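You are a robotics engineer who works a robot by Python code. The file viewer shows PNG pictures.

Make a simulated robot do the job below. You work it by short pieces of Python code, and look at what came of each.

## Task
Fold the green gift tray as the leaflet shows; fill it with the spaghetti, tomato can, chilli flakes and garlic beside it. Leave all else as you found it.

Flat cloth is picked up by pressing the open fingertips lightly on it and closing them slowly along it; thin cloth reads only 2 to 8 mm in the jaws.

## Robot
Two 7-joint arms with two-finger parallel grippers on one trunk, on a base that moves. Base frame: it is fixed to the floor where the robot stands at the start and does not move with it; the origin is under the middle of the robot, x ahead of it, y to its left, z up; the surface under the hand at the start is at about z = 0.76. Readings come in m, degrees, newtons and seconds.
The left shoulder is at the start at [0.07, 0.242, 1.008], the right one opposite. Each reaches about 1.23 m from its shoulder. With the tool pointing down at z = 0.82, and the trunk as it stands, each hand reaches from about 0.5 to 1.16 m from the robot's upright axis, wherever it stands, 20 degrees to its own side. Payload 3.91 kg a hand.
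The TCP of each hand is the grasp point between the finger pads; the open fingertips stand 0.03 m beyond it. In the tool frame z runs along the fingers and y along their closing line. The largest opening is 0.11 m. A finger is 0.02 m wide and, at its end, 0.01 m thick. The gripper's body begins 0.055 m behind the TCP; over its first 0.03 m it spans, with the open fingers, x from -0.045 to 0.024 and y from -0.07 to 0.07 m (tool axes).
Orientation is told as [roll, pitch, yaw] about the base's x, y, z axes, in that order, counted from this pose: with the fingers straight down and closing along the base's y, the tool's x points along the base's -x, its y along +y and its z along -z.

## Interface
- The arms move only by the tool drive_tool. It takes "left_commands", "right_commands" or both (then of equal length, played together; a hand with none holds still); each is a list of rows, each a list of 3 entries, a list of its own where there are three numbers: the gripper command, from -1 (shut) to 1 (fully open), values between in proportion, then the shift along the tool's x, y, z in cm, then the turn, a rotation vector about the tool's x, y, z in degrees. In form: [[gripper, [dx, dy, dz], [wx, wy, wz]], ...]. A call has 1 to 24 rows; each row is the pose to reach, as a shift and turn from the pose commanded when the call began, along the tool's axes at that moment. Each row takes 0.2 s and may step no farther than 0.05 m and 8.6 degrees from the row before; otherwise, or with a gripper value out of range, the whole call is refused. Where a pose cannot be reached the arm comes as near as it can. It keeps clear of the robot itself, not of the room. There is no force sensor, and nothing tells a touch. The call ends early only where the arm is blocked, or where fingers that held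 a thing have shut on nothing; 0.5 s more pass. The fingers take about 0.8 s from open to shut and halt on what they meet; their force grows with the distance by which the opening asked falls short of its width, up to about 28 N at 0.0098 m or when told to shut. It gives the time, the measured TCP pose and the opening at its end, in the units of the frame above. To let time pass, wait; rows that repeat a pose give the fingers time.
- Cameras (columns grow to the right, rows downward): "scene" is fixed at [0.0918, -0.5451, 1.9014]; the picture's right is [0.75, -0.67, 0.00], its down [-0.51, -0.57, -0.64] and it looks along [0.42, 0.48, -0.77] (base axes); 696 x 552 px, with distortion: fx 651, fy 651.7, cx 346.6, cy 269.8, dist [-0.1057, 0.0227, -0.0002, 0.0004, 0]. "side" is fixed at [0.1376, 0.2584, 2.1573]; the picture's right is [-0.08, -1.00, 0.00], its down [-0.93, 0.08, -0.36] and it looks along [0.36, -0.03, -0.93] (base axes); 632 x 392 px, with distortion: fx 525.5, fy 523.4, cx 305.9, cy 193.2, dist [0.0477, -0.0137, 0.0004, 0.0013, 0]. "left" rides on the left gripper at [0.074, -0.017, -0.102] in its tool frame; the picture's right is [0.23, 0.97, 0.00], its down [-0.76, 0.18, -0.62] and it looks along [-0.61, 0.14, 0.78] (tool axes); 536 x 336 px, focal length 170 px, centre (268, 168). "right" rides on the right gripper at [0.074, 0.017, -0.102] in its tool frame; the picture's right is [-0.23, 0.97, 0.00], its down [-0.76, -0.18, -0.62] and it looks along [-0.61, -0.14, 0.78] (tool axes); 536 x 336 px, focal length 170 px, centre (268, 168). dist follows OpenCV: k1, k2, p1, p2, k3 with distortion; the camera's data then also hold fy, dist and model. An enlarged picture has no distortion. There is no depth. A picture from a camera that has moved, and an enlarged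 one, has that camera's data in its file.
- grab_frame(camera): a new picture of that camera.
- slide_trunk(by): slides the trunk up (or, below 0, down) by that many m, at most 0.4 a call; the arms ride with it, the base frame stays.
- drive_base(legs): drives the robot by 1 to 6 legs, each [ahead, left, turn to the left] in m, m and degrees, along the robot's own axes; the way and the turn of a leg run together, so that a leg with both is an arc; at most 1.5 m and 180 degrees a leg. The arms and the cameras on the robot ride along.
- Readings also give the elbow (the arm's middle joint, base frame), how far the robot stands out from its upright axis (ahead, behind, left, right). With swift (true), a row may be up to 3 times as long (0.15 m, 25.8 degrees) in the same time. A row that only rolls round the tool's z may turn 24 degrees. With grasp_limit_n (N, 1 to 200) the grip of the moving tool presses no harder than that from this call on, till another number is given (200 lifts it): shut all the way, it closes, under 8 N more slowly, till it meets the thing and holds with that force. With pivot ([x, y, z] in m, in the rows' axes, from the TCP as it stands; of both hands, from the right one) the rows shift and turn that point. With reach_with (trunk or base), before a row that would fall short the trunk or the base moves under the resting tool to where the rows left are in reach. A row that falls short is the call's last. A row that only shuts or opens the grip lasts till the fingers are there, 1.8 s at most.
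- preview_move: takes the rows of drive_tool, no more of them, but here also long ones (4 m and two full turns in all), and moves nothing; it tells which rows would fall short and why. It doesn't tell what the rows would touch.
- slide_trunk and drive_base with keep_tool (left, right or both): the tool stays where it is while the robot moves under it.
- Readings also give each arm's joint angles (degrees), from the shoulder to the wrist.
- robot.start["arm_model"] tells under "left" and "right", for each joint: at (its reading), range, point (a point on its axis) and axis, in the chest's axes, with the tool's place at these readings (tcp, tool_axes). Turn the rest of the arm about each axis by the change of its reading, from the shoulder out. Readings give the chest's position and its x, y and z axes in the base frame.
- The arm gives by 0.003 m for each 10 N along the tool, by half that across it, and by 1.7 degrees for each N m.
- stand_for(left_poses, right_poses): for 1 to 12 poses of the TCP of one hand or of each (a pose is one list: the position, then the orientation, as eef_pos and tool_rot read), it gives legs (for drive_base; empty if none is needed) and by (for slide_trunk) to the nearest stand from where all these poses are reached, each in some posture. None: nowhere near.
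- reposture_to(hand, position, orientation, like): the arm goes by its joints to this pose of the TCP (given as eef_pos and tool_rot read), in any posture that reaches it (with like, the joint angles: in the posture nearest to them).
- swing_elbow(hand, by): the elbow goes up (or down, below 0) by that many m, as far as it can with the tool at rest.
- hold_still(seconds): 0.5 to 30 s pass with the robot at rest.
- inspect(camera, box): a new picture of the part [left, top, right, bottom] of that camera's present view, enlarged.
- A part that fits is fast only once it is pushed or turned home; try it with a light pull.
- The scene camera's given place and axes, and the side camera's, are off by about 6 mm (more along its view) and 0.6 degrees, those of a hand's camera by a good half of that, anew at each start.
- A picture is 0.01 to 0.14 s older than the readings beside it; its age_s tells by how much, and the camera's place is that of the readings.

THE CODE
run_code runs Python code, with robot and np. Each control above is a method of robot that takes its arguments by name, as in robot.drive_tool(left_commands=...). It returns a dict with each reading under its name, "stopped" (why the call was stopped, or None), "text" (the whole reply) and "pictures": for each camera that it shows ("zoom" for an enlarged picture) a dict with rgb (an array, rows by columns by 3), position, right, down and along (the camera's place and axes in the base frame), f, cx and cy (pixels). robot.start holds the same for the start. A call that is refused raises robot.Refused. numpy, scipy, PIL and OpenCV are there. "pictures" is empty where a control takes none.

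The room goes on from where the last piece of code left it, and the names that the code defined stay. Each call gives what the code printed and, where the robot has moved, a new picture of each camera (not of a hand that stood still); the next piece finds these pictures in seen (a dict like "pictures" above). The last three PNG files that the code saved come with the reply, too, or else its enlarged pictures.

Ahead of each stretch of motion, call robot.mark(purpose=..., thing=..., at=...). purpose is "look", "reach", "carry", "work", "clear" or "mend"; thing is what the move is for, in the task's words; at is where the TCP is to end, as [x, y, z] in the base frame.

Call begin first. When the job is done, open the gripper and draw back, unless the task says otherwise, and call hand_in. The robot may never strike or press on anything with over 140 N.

Request:
begin()

```text
The code runs in /workdir/runs/start0.
time_s: 0.0
left_eef_pos: [0.7076, 0.3252, 0.9846]
left_tool_rot: [0.0, 0.1, 0.0]
left_finger_gap: 0.1098
left_joint angles: [79.3, 54.9, -56.3, 110.1, 92.4, -115.3, 53.8]
left_elbow: [0.4045, 0.6659, 0.9649]
right_eef_pos: [0.6439, -0.322, 0.9745]
right_tool_rot: [0.0, 0.1, 0.0]
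right_finger_gap: 0.11
right_joint angles: [75.8, 58.7, -52.7, 119.1, 95.5, -115.2, 59.1]
right_elbow: [0.3722, -0.6891, 0.9536]
trunk travel left (down, up): [-0.453, 0.487]
robot x, y, heading: [0.0035, 0.0009, -0.1]
stands out: [0.774, 0.27, 0.764, 0.785]
chest position: [0.0086, -0.0004, 1.0071]
chest axes: [[1.0, 0.0, -0.0087], [0.0, 1.0, 0.0001], [0.0087, -0.0001, 1.0]]
at 0 s; pictures: scene, right, left, side
```

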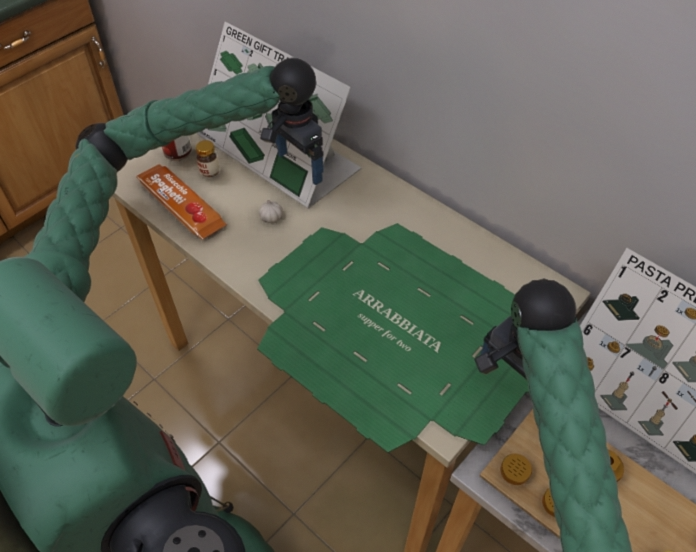

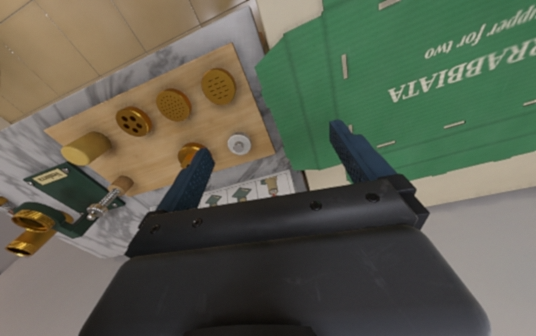

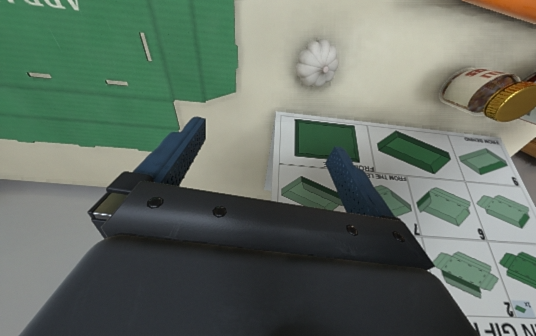

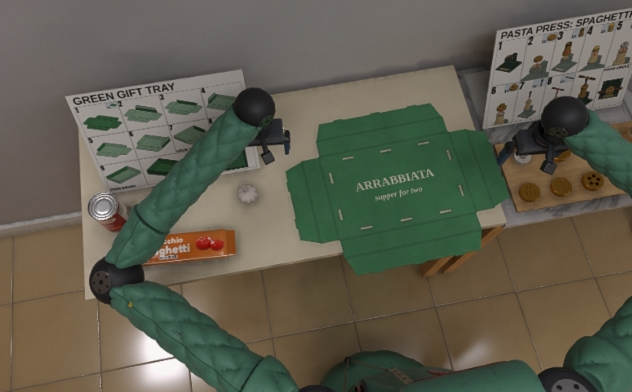

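```python
from PIL import Image
import os
def save(p,name):
    Image.fromarray(np.asarray(p['rgb']).astype(np.uint8)).save(name)
r=robot.inspect(camera='side',box=[60,60,270,200]); print(r['text']); save(r['pictures']['zoom'],'a.png'); print(r['pictures']['zoom']['rgb'].shape)
r=robot.inspect(camera='scene',box=[190,10,370,210]); save(r['pictures']['zoom'],'b.png')
r=robot.inspect(camera='left',box=[270,100,536,336]); save(r['pictures']['zoom'],'c.png')
print(robot.start.keys())
print(robot.start['arm_model'])
```

```text
2.78 times; it has an f, cx and cy of its own
(389, 632, 3)
dict_keys(['stopped', 'text', 'time_s', 'left_eef_pos', 'left_tool_rot', 'left_finger_gap', 'left_joint angles', 'left_elbow', 'right_eef_pos', 'right_tool_rot', 'right_finger_gap', 'right_joint angles', 'right_elbow', 'trunk travel left (down, up)', 'robot x, y, heading', 'stands out', 'chest position', 'chest axes', 'pictures', 'arm_model'])
{'left': {'at': [79.34, 54.94, -56.27, 110.13, 92.44, -115.27, 53.84], 'range': [[-66.0, 170.0], [-23.0, 147.0], [-147.0, 147.0], [2.0, 144.0], [-164.0, 164.0], [-115.0, 115.0], [-172.0, 172.0]], 'point': [[0.0612, 0.156, 0.0013], [0.0612, 0.2426, 0.0013], [0.1529, 0.3754, -0.0152], [0.3955, 0.6675, -0.0377], [0.5091, 0.5733, 0.0337], [0.6878, 0.3254, 0.1815], [0.6887, 0.3255, 0.1266]], 'axis': [[0.0, -1.0, 0.0001], [0.1763, 0.0001, 0.9843], [-0.5654, -0.8186, 0.1014], [0.3008, -0.319, -0.8987], [-0.5265, 0.7302, -0.4354], [-0.8073, -0.59, -0.0134], [-0.0164, -0.0003, 0.9999]], 'slides': [False, False, False, False, False, False, False], 'tcp': [0.6909, 0.3255, -0.0084], 'tool_axes': [[-0.9999, -0.0001, -0.0164], [-0.0001, 1.0, 0.0003], [0.0164, 0.0003, -0.9999]]}, 'right': {'at': [75.78, 58.7, -52.72, 119.08, 95.46, -115.21, 59.12], 'range': [[-66.0, 170.0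], [-23.0, 147.0], [-147.0, 147.0], [2.0, 144.0], [-164.0, 164.0], [-115.0, 115.0], [-172.0, 172.0]], 'point': [[0.0612, -0.1558, 0.0013], [0.0612, -0.2424, 0.0013], [0.1431, -0.381, -0.0187], [0.364, -0.6891, -0.0495], [0.468, -0.5853, 0.0234], [0.6233, -0.3217, 0.1705], [0.6242, -0.3217, 0.1155]], 'axis': [[0.0, -1.0, 0.0001], [-0.2372, -0.0001, -0.9714], [0.5047, -0.8544, -0.1232], [-0.314, -0.3146, 0.8958], [0.4575, 0.7766, 0.4331], [0.858, -0.5134, 0.0143], [0.0163, -0.0005, -0.9999]], 'slides': [False, False, False, False, False, False, False], 'tcp': [0.6264, -0.3218, -0.0195], 'tool_axes': [[-0.9999, 0.0002, -0.0163], [0.0002, 1.0, -0.0005], [0.0163, -0.0005, -0.9999]]}}
at 0 s; pictures: a.png, b.png, c.png
```

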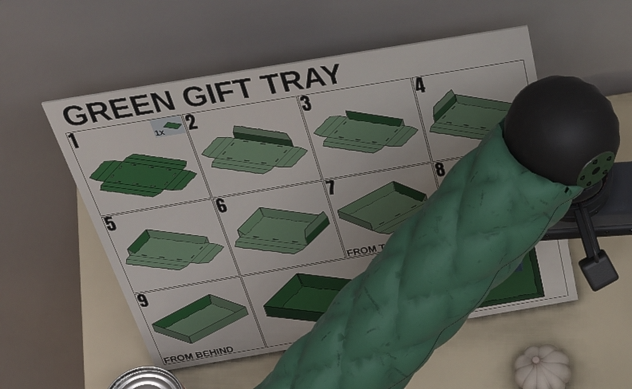

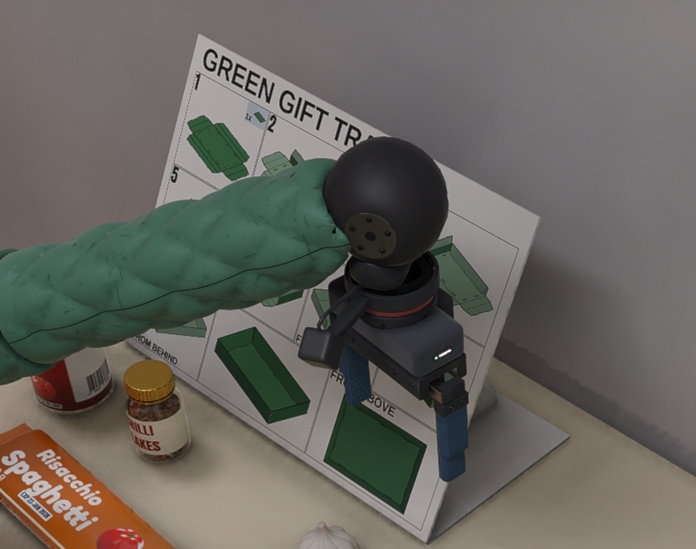

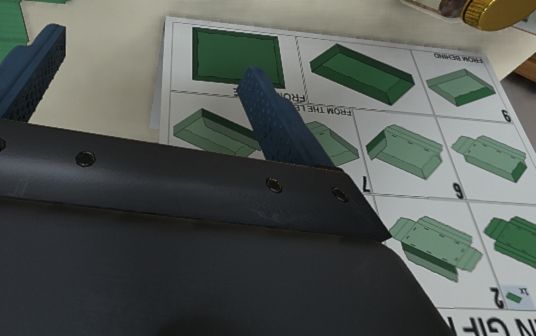

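```python
def zoom(cam,box):
    return robot.inspect(camera=cam,box=[int(b) for b in box])['pictures']['zoom']
ims=[zoom('side',b)['rgb'] for b in ([78,92,172,148],[155,82,249,138],[88,122,182,178])]
for im,n in zip(ims,'abc'):
    Image.fromarray(im).resize((im.shape[1]*2,im.shape[0]*2),Image.LANCZOS).save(n+'.png')
```

```text
at 0 s; pictures: a.png, b.png, c.png
```

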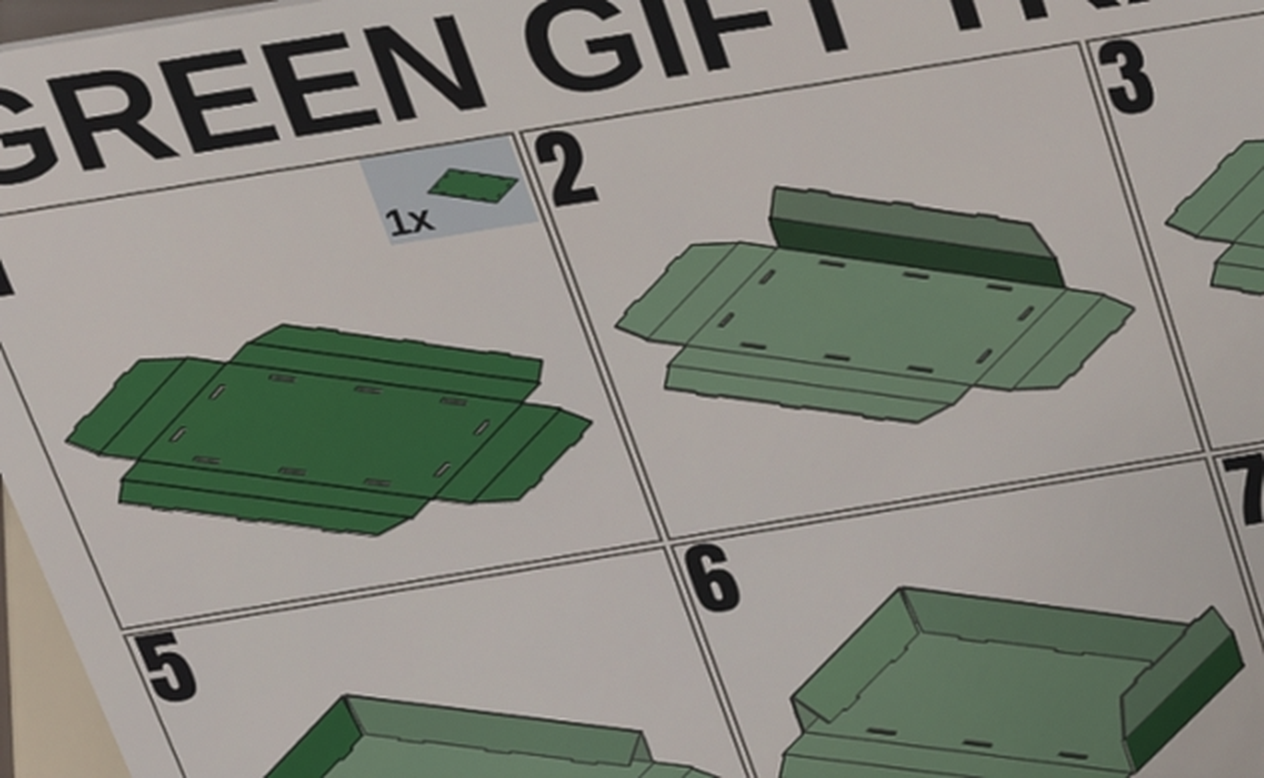

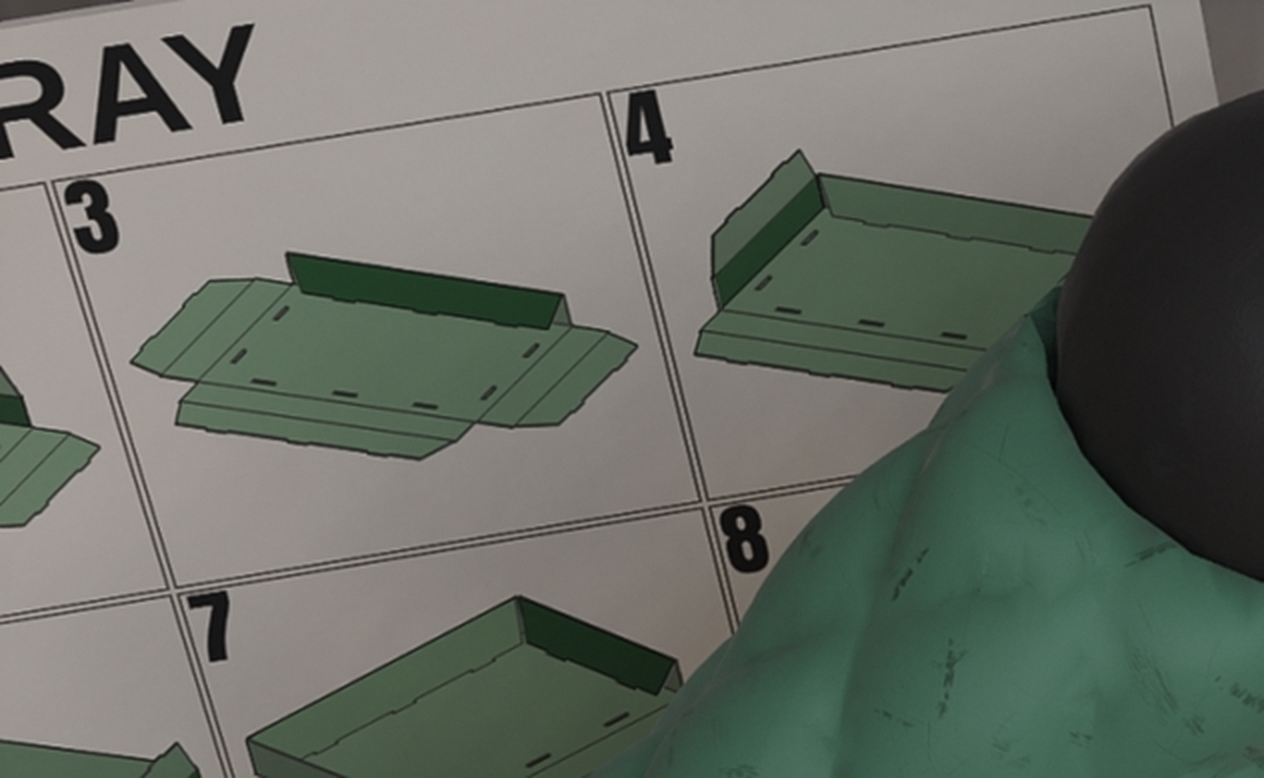

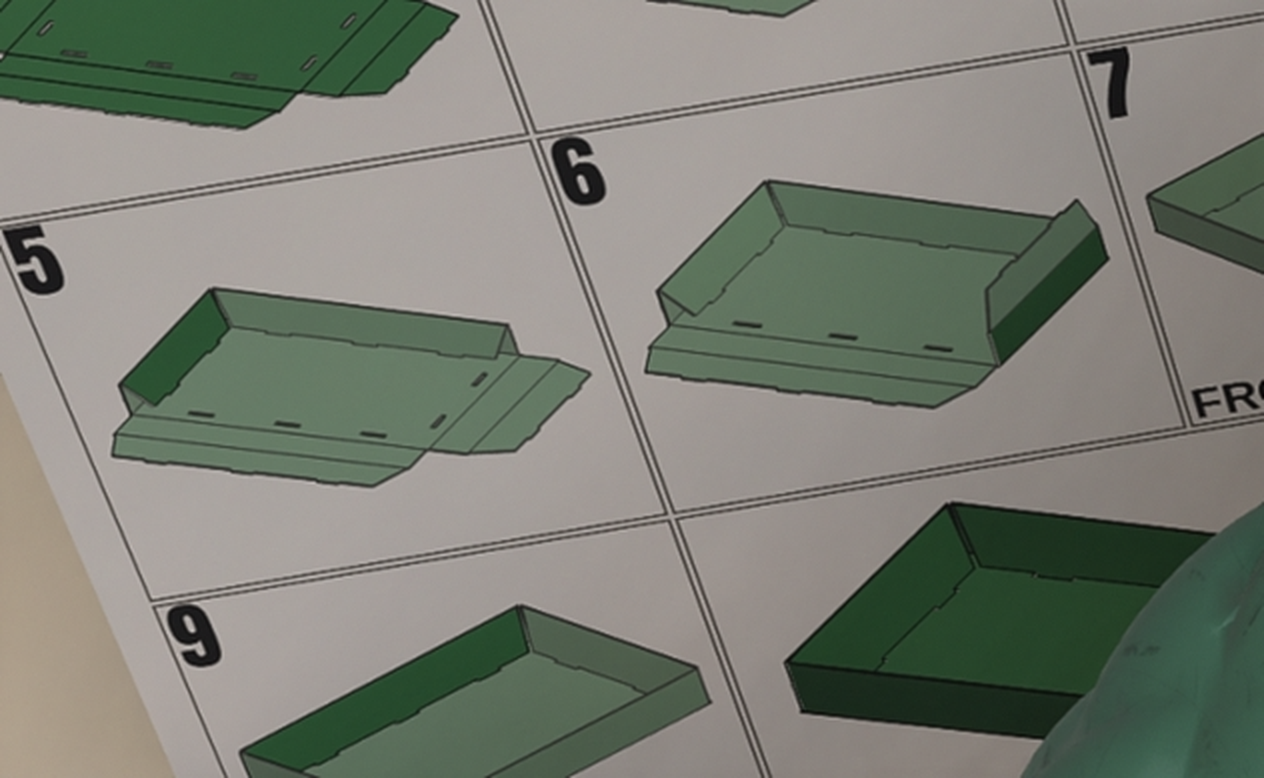

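```python
Z={}
Z['side_all']=zoom('side',[265,95,535,285])
Z['scene_all']=zoom('scene',[245,205,555,475])
for k,n in zip(['side_all','scene_all'],'ab'):
    im=Z[k]['rgb']; print({a:b for a,b in Z[k].items() if a!='rgb'},im.shape)
    Image.fromarray(im).resize((im.shape[1]*2,im.shape[0]*2),Image.LANCZOS).save(n+'.png')
print({k:{a:b for a,b in v.items() if a!='rgb'} for k,v in robot.start['pictures'].items()})
```

```text
{'position': array([0.1376, 0.2584, 2.1573]), 'right': array([-0.0806, -0.9967,  0.    ]), 'down': array([-0.9313,  0.0753, -0.3565]), 'along': array([ 0.3553, -0.0287, -0.9343]), 'f': 1074.1, 'cx': 126.0, 'cy': 201.1, 'age_s': 0.131} (389, 632, 3)
{'position': array([ 0.0918, -0.5451,  1.9014]), 'right': array([ 0.7465, -0.6654,  0.    ]), 'down': array([-0.5123, -0.5748, -0.638 ]), 'along': array([ 0.4245,  0.4763, -0.77  ]), 'f': 1300.6, 'cx': 238.2, 'cy': 130.6, 'age_s': 0.141} (549, 696, 3)
{'scene': {'position': array([ 0.0918, -0.5451,  1.9014]), 'right': array([ 0.7465, -0.6654,  0.    ]), 'down': array([-0.5123, -0.5748, -0.638 ]), 'along': array([ 0.4245,  0.4763, -0.77  ]), 'f': 651.0, 'cx': 346.6, 'cy': 269.8, 'fy': 651.7, 'dist': array([-0.1057,  0.0227, -0.0002,  0.0004,  0.    ]), 'model': 'radial', 'age_s': 0.141}, 'right': {'position': array([ 0.5684, -0.3043,  1.0773]), 'right': array([2.251e-01, 9.743e-01, 3.000e-04]), 'down': array([ 0.7628, -0.1764,  0.6222]), 'along': array([ 0.6062, -0.1399, -0.7829]), 'f': 170.5, 'cx': 268.0, 'cy': 168.0, 'age_s': 0.14}, 'left': {'position': array([0.635 , 0.3077, 1.0877]), 'right': array([-0.2285,  0.9735,  0.0015]), 'down': array([0.7623, 0.1779, 0.6222]), 'along': array([ 0.6055,  0.1433, -0.7829]), 'f': 170.5, 'cx': 268.0, 'cy': 168.0, 'age_s': 0.128}, 'side': {'position': array([0.1376, 0.2584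, 2.1573]), 'right': array([-0.0806, -0.9967,  0.    ]), 'down': array([-0.9313,  0.0753, -0.3565]), 'along': array([ 0.3553, -0.0287, -0.9343]), 'f': 525.5, 'cx': 305.9, 'cy': 193.2, 'fy': 523.4, 'dist': array([ 0.0477, -0.0137,  0.0004,  0.0013,  0.    ]), 'model': 'radial', 'age_s': 0.131}}
at 0 s; pictures: a.png, b.png
```

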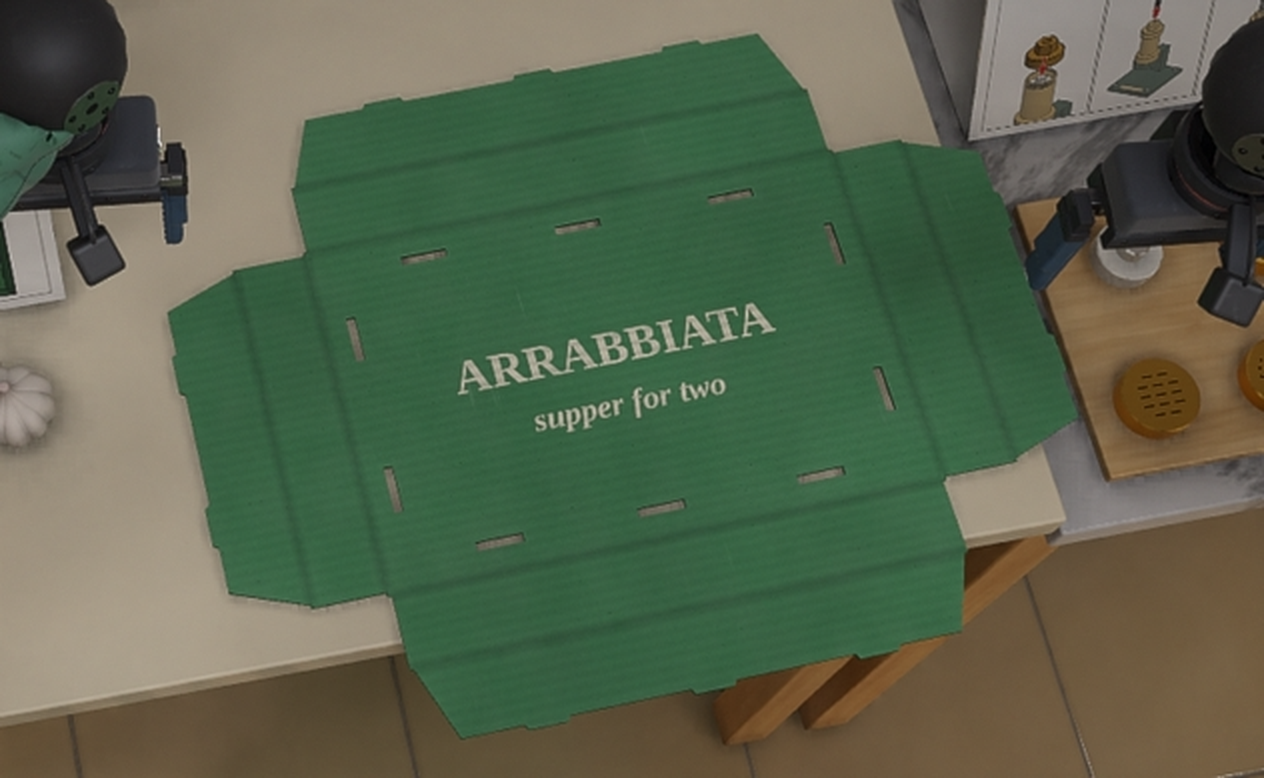

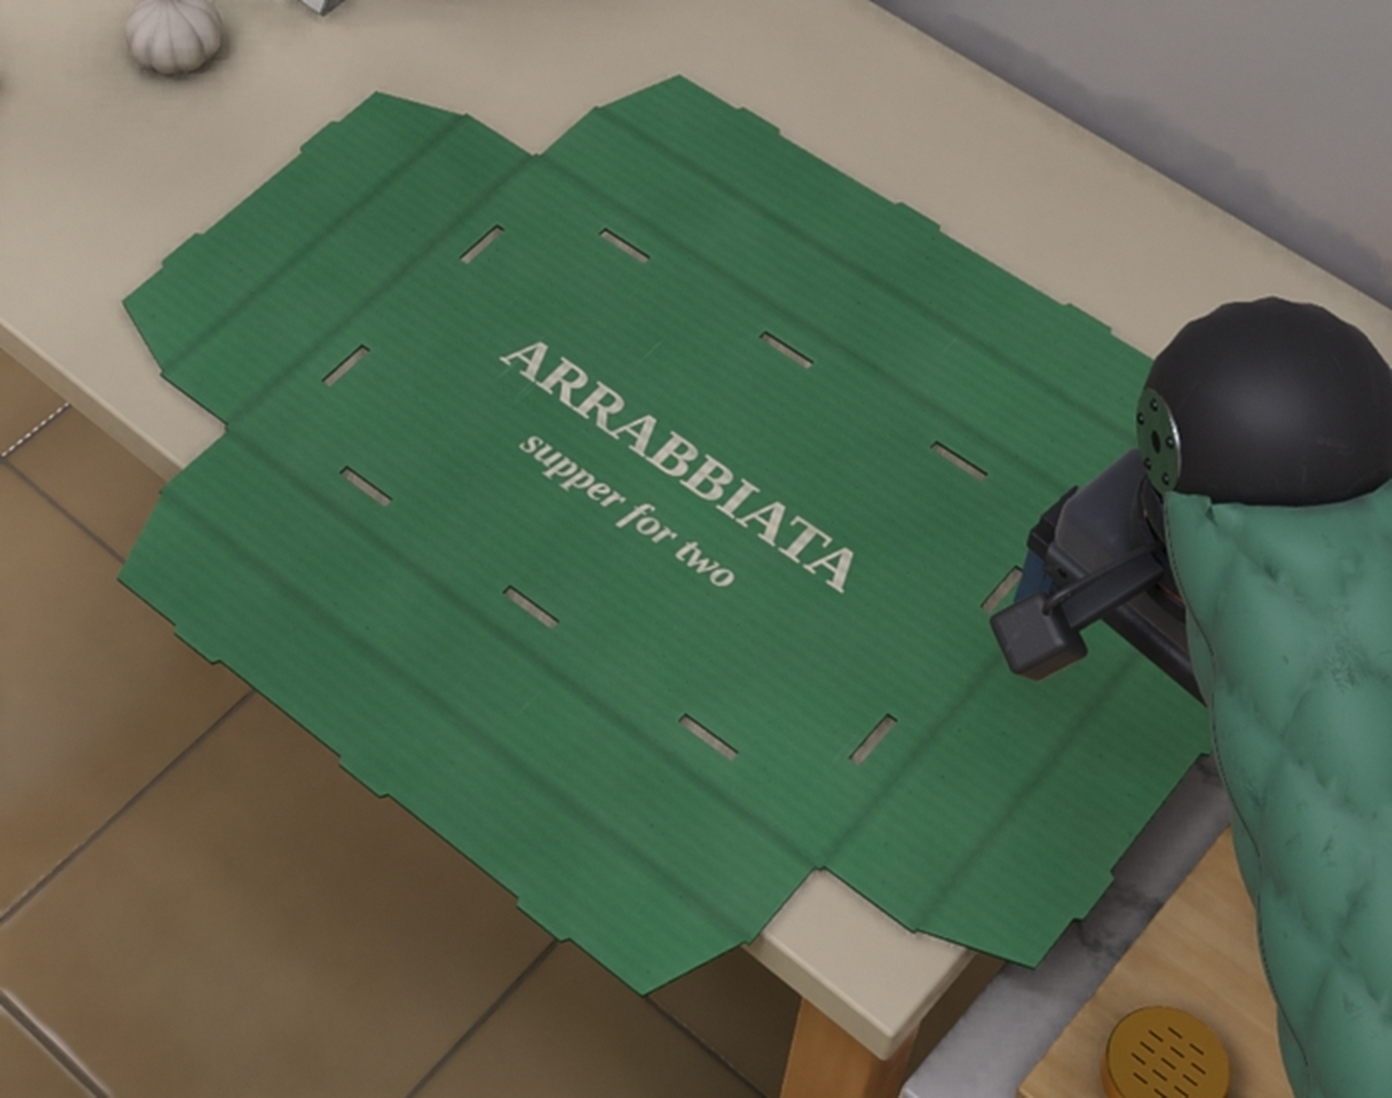

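```python
import cv2
from scipy.spatial.transform import Rotation as Rot
from scipy.optimize import least_squares
np.set_printoptions(precision=4,suppress=True,linewidth=160)
def ray(p,u,v):
    if 'dist' in p:
        K=np.array([[p['f'],0,p['cx']],[0,p.get('fy',p['f']),p['cy']],[0,0,1]])
        x,y=cv2.undistortPoints(np.array([[[u,v]]],float),K,np.array(p['dist']))[0,0]
    else:
        x=(u-p['cx'])/p['f']; y=(v-p['cy'])/p.get('fy',p['f'])
    d=x*p['right']+y*p['down']+p['along']
    return np.array(p['position']),d/np.linalg.norm(d)
def onz(p,u,v,z):
    o,d=ray(p,u,v); return o+d*(z-o[2])/d[2]
def proj(p,X):
    X=np.atleast_2d(X)-p['position']
    z=X@p['along']; x=X@p['right']/z; y=X@p['down']/z
    if 'dist' in p:
        k1,k2,p1,p2,k3=p['dist']; r2=x*x+y*y; s=1+k1*r2+k2*r2*r2+k3*r2**3
        x,y=x*s+2*p1*x*y+p2*(r2+2*x*x), y*s+p1*(r2+2*y*y)+2*p2*x*y
    return np.stack([p['f']*x+p['cx'],p.get('fy',p['f'])*y+p['cy']],1)
def tri(*obs):
    A=np.zeros((3,3));b=np.zeros(3);R=[ray(*o) for o in obs]
    for o,d in R:
        M=np.eye(3)-np.outer(d,d);A+=M;b+=M@o
    X=np.linalg.solve(A,b)
    return X,[round(float(np.linalg.norm(np.cross(X-o,d))),4) for o,d in R]
def h(u): return (u+0.5)/2-0.5
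pts={'FL':((304,256),(536,155)),'NL':((390,596),(227,425)),'NR':((945,479),(820,867)),
'sF1':((424,257),(624,245)),'sF2':((577,226),(786,350)),'sF3':((730,196),(959,459)),
'sN1':((500,542),(366,486)),'sN2':((662,508),(531,607)),'sN3':((821,475),(709,737)),
'sL1':((355,339),(482,245)),'sL2':((393,489),(346,366)),'sR2':((884,388),(873,739)),
'Ntip1':((462,738),(118,579)),'Ntip2':((961,631),(645,994)),'Ltip1':((168,313),(377,92)),'Ltip2':((230,593),(122,301)),'Ftip1':((305,121),(680,75)),'Rtip2':((1078,419),(1034,966))}
for k,(a,b) in pts.items():
    X,e=tri((Z['side_all'],h(a[0]),h(a[1])),(Z['scene_all'],h(b[0]),h(b[1])))
    print(k,X,e,onz(Z['side_all'],h(a[0]),h(a[1]),0.762),onz(Z['scene_all'],h(b[0]),h(b[1]),0.762))
Z['l0']=zoom('left',[0,0,268,168]);Z['r0']=zoom('right',[240,0,536,186])
for k,n in zip(['l0','r0'],'ab'):
    im=Z[k]['rgb']
    Image.fromarray(im).resize((im.shape[1]*2,im.shape[0]*2),Image.LANCZOS).save(n+'.png')
```

```text
FL [0.7666 0.1707 0.8022] [0.0075, 0.0075] [0.777  0.1699 0.762 ] [0.8002 0.1975 0.762 ]
NL [0.5179 0.1371 0.8051] [0.0074, 0.0074] [0.5222 0.1346 0.762 ] [0.5428 0.164  0.762 ]
NR [ 0.5676 -0.2401  0.8036] [0.0063, 0.0063] [ 0.5741 -0.2534  0.762 ] [ 0.5927 -0.229   0.762 ]
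sF1 [0.7573 0.0882 0.8045] [0.0067, 0.0067] [0.7693 0.0846 0.762 ] [0.791 0.113 0.762]
sF2 [ 0.7725 -0.021   0.8029] [0.0063, 0.0063] [ 0.7847 -0.0275  0.762 ] [ 0.8054 -0.0015  0.762 ]
sF3 [ 0.7859 -0.1306  0.8056] [0.0065, 0.0065] [ 0.7996 -0.1408  0.762 ] [ 0.8213 -0.1144  0.762 ]
sN1 [0.5486 0.0608 0.8029] [0.0068, 0.0068] [0.5539 0.0563 0.762 ] [0.5731 0.0834 0.762 ]
sN2 [ 0.5627 -0.049   0.8037] [0.0064, 0.0064] [ 0.569  -0.0568  0.762 ] [ 0.5877 -0.0303  0.762 ]
sN3 [ 0.5773 -0.1584  0.8031] [0.0064, 0.0064] [ 0.5838 -0.1691  0.762 ] [ 0.6027 -0.1443  0.762 ]
sL1 [0.7007 0.1418 0.8019] [0.0065, 0.0065] [0.7102 0.1398 0.762 ] [0.7304 0.167  0.762 ]
sL2 [0.591  0.1273 0.8021] [0.0065, 0.0065] [0.5974 0.1248 0.762 ] [0.6165 0.152  0.762 ]
sR2 [ 0.6345 -0.2114  0.8044] [0.006, 0.006] [ 0.6437 -0.2241  0.762 ] [ 0.6623 -0.1989  0.762 ]
Ntip1 [0.421  0.101  0.8016] [0.0066, 0.0066] [0.4224 0.0975 0.762 ] [0.4399 0.1242 0.762 ]
Ntip2 [ 0.4648 -0.2304  0.8024] [0.0069, 0.0069] [ 0.4673 -0.2431  0.762 ] [ 0.486  -0.2194  0.762 ]
Ltip1 [0.731  0.2678 0.8026] [0.0074, 0.0074] [0.7406 0.2696 0.762 ] [0.7633 0.2986 0.762 ]
Ltip2 [0.5281 0.2411 0.8034] [0.0068, 0.0068] [0.5329 0.2417 0.762 ] [0.552 0.271 0.762]
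Ftip1 [0.8712 0.1605 0.8029] [0.0073, 0.0073] [0.8851 0.1595 0.762 ] [0.9092 0.1874 0.762 ]
Rtip2 [ 0.6024 -0.3372  0.8056] [0.0069, 0.0069] [ 0.61   -0.3538  0.762 ] [ 0.6304 -0.3298  0.762 ]
at 0 s; pictures: a.png, b.png
```

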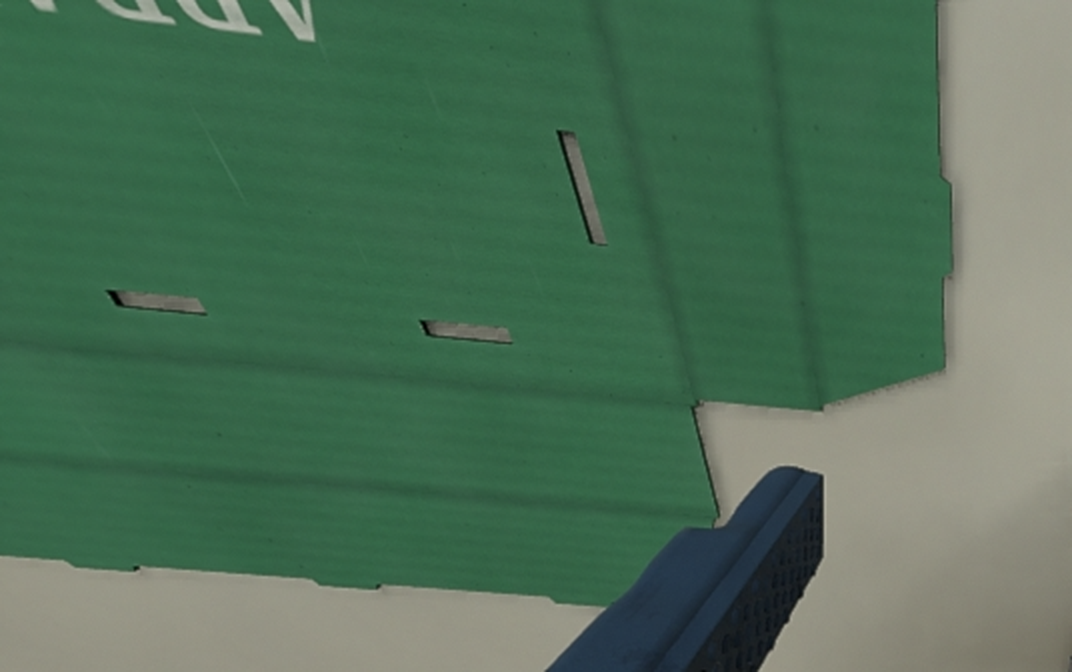

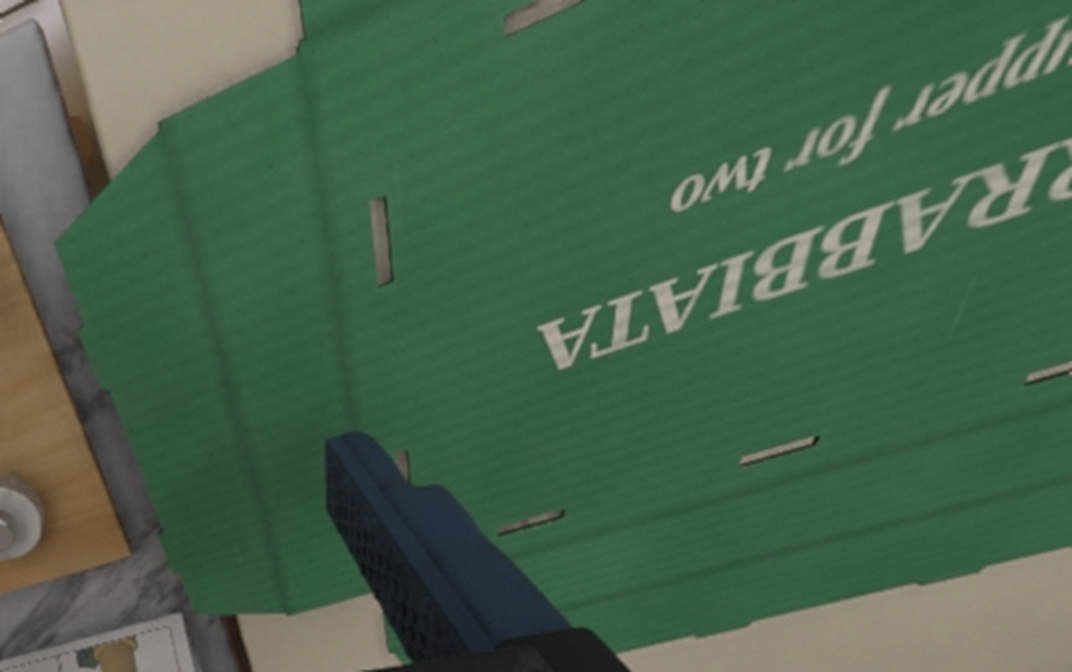

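```python
Lp={'FL':(697,404),'sF1':(467,332),'sF2':(157,302),'sL1':(583,190),'Ltip1':(945,370)}
Rp={'NR':(300,50),'sR2':(381,242),'sF3':(531,522),'sF2':(779,451),'Rtip2':(55,243)}
for k,(a,b) in pts.items():
    for nm,D in (('l0',Lp),('r0',Rp)):
        if k in D:
            c=D[k]; o=(Z[nm],h(c[0]),h(c[1]))
            print(k,nm,'side',*tri(o,(Z['side_all'],h(a[0]),h(a[1]))),'scene',*tri(o,(Z['scene_all'],h(b[0]),h(b[1]))),onz(*o,0.763))
print(tri((Z['l0'],h(157),h(302)),(Z['r0'],h(779),h(451))))
Z['sl']=zoom('side',[220,110,325,175]);Z['sr']=zoom('side',[480,115,585,180]);Z['cl']=zoom('scene',[245,100,361,192])
for k,n in zip(['sl','sr','cl'],'abc'):
    im=Z[k]['rgb']
    Image.fromarray(im).resize((im.shape[1]*2,im.shape[0]*2),Image.LANCZOS).save(n+'.png')
```

```text
FL l0 side [0.7634 0.1717 0.7866] [0.0021, 0.0021] scene [0.7672 0.1734 0.797 ] [0.0097, 0.0097] [0.7711 0.1616 0.763 ]
NR r0 side [ 0.5638 -0.2379  0.8015] [0.0023, 0.0023] scene [ 0.5661 -0.2439  0.8225] [0.0019, 0.0019] [ 0.5654 -0.2274  0.763 ]
sF1 l0 side [0.7527 0.0888 0.793 ] [0.0024, 0.0024] scene [0.7573 0.0902 0.7997] [0.0092, 0.0092] [0.7619 0.0675 0.763 ]
sF2 l0 side [ 0.7665 -0.0203  0.7964] [0.0021, 0.0021] scene [ 0.7718 -0.0207  0.7999] [0.0084, 0.0084] [ 0.779  -0.0567  0.763 ]
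sF2 r0 side [ 0.764  -0.0188  0.8017] [0.0021, 0.0021] scene [ 0.7651 -0.0258  0.8109] [0.0083, 0.0083] [0.7886 0.0205 0.763 ]
sF3 r0 side [ 0.7776 -0.128   0.8037] [0.0021, 0.0021] scene [ 0.787  -0.1272  0.8008] [0.0086, 0.0086] [ 0.8057 -0.102   0.763 ]
sL1 l0 side [0.6925 0.1442 0.7974] [0.0032, 0.0032] scene [0.6982 0.1435 0.8008] [0.0096, 0.0096] [0.6961 0.127  0.763 ]
sR2 r0 side [ 0.6284 -0.2092  0.8049] [0.0003, 0.0003] scene [ 0.6187 -0.2251  0.8493] [0.0004, 0.0004] [ 0.6379 -0.1945  0.763 ]
Ltip1 l0 side [0.7235 0.2722 0.7949] [0.0039, 0.0039] scene [0.7299 0.272  0.7993] [0.0106, 0.0106] [0.7301 0.2716 0.763 ]
Rtip2 r0 side [ 0.5979 -0.3328  0.8061] [0.0033, 0.0033] scene [ 0.6036 -0.3349  0.8106] [0.0055, 0.0055] [ 0.6058 -0.3353  0.763 ]
(array([ 0.7633, -0.0166,  0.7988]), [0.0001, 0.0001])
at 0 s; pictures: a.png, b.png, c.png
```

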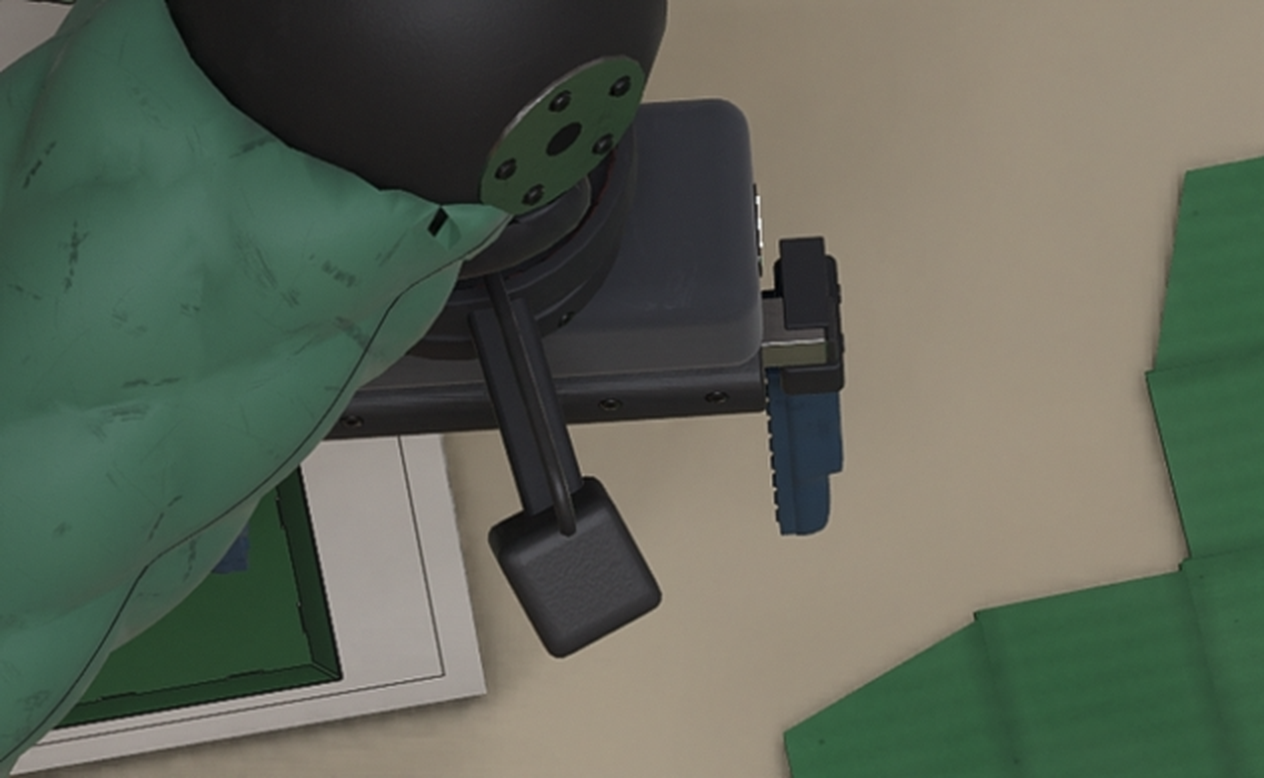

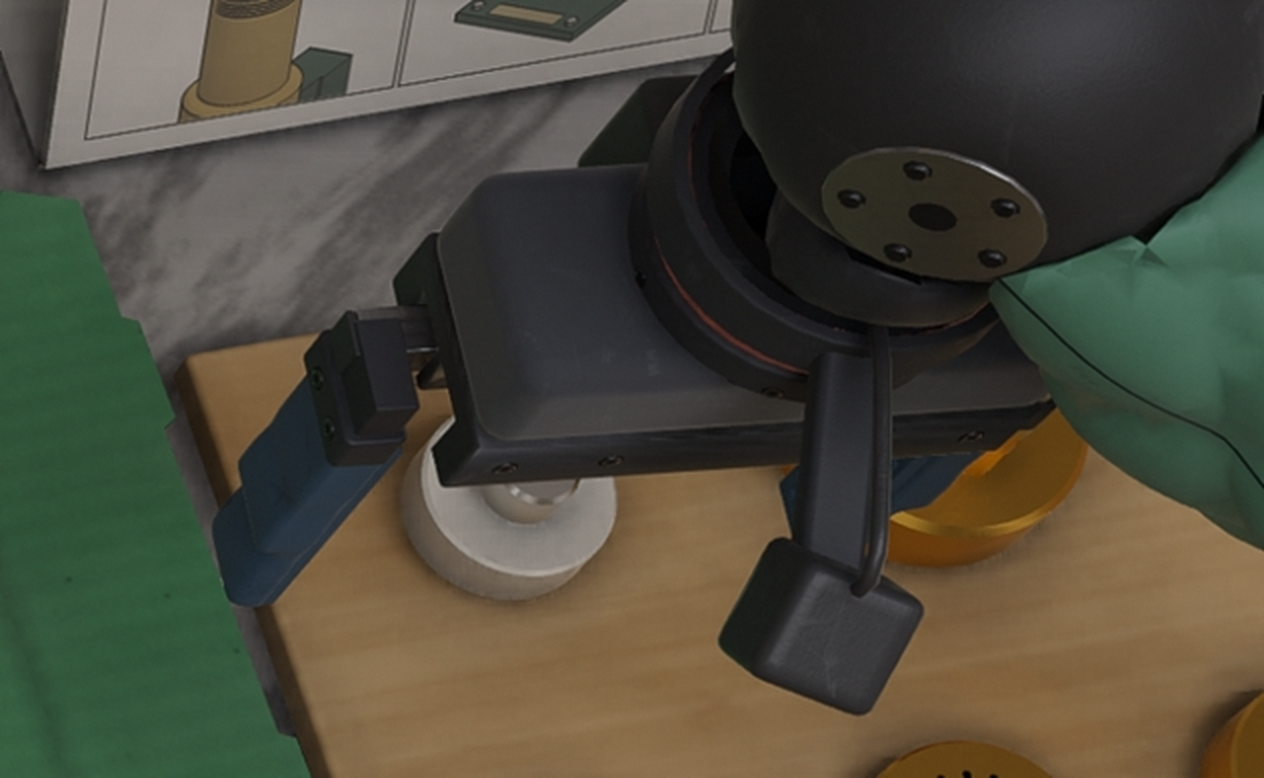

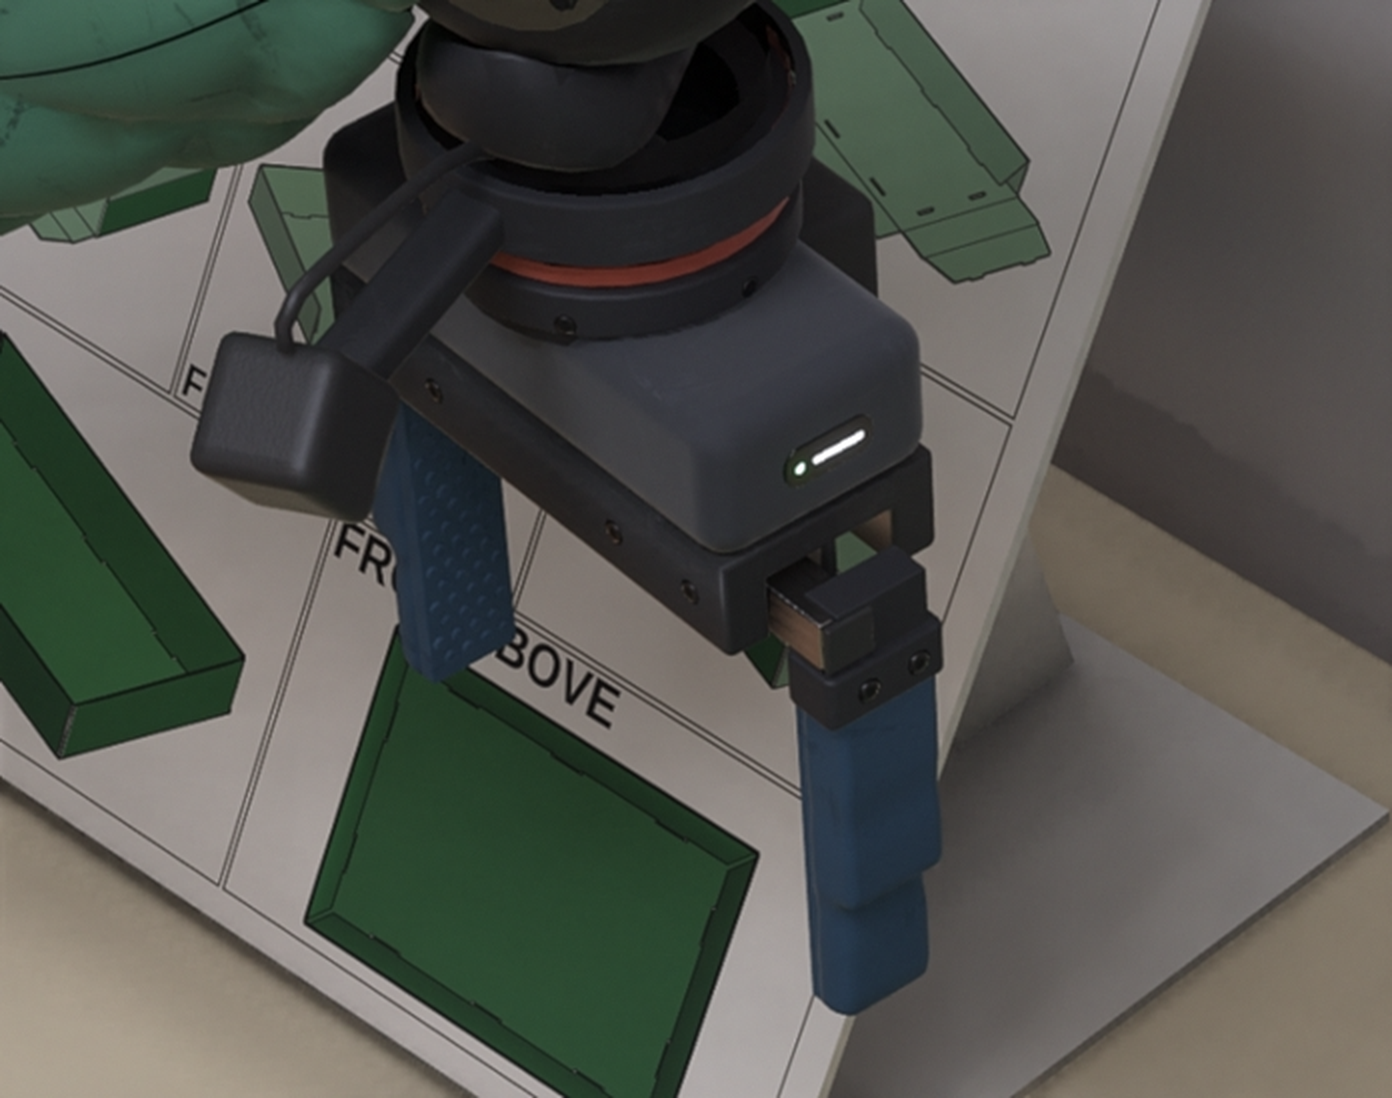

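```python
R0=np.diag([-1.,1,-1])
def Rtool(rpy): return Rot.from_euler('xyz',rpy,degrees=True).as_matrix()@R0
def rpy_of(R): return Rot.from_matrix(R@R0).as_euler('xyz',degrees=True)
CAL={c:np.zeros(6) for c in ('scene','side','left','right')}
def corr(p,d):
    M=np.stack([p['right'],p['down'],p['along']],1)
    q=dict(p); q['position']=p['position']+M@d[:3]
    M2=M@Rot.from_rotvec(d[3:]).as_matrix()
    q['right'],q['down'],q['along']=M2.T
    return q
S=robot.start
def toolpt(st,hand,v): return np.array(st[hand+'_eef_pos'])+Rtool(st[hand+'_tool_rot'])@np.array(v)
OBS=[] # cam, pic, u,v, point(name or xyz), sigma px
for k,(a,b) in pts.items():
    OBS.append(('side',Z['side_all'],h(a[0]),h(a[1]),k,0.7)); OBS.append(('scene',Z['scene_all'],h(b[0]),h(b[1]),k,0.7))
for k,c in Lp.items(): OBS.append(('left',Z['l0'],h(c[0]),h(c[1]),k,1))
for k,c in Rp.items(): OBS.append(('right',Z['r0'],h(c[0]),h(c[1]),k,1))
OBS+= [('side',Z['sl'],h(779),h(535),toolpt(S,'left',[.01,-.055,.03]),3),
 ('left',Z['l0'],h(809),h(469),toolpt(S,'left',[.01,-.055,.03]),3),
 ('left',Z['l0'],h(823),h(475),toolpt(S,'left',[.01,-.055,.03]),300),
 ('scene',Z['cl'],h(438),h(682),toolpt(S,'left',[.01,.055,.03]),4),
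 ('scene',Z['cl'],h(515),h(640),toolpt(S,'left',[-.01,.055,.03]),4),
 ('side',Z['sr'],h(262),h(605),toolpt(S,'right',[.01,.055,.03]),4)]
for o in OBS[-6:]: print(o[0],(proj(o[1],o[4])+.5)*2-.5,(o[2]+.5)*2,(o[3]+.5)*2)
for v in ([.01,-.055,.03],[-.01,-.055,.03],[.01,-.065,.03]): print((proj(Z['l0'],toolpt(S,'left',v))+.5)*2)
for v in ([.01,.055,.03],[-.01,.055,.03],[.01,.065,.03]): print((proj(Z['r0'],toolpt(S,'right',v))+.5)*2)
Z['l1']=zoom('left',[150,80,400,237]);Z['r1']=zoom('right',[140,80,390,237])
for k,n in zip(['l1','r1'],'ab'):
    im=Z[k]['rgb']; im=cv2.resize(im,None,fx=2,fy=2,interpolation=cv2.INTER_CUBIC)
    hand='left' if k[0]=='l' else 'right'
    for sx in (1,-1):
        for sy in (1,-1):
            for zz in (0.03,0,-0.03):
                u=(proj(Z[k],toolpt(S,hand,[.01*sx,.055*sy,zz]))[0]+.5)*2-.5
                cv2.circle(im,tuple(np.round(u).astype(int)),2,(255,0,0),-1)
    Image.fromarray(im).save(n+'.png')
```

```text
side [[760.892  561.2627]] 779.5 535.5
left [[818.0493 463.9665]] 809.5 469.5
left [[818.0493 463.9665]] 823.5 475.5
scene [[337.6208 736.4199]] 438.5 682.5
scene [[422.3607 689.525 ]] 515.5 640.5
side [[246.6344 606.4161]] 262.5 605.5
[[818.5493 464.4665]]
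[[818.3583 551.2386]]
[[766.7669 453.287 ]]
[[331.9259 433.2133]]
[[332.0145 509.6478]]
[[378.0489 423.4978]]
at 0 s; pictures: a.png, b.png
```

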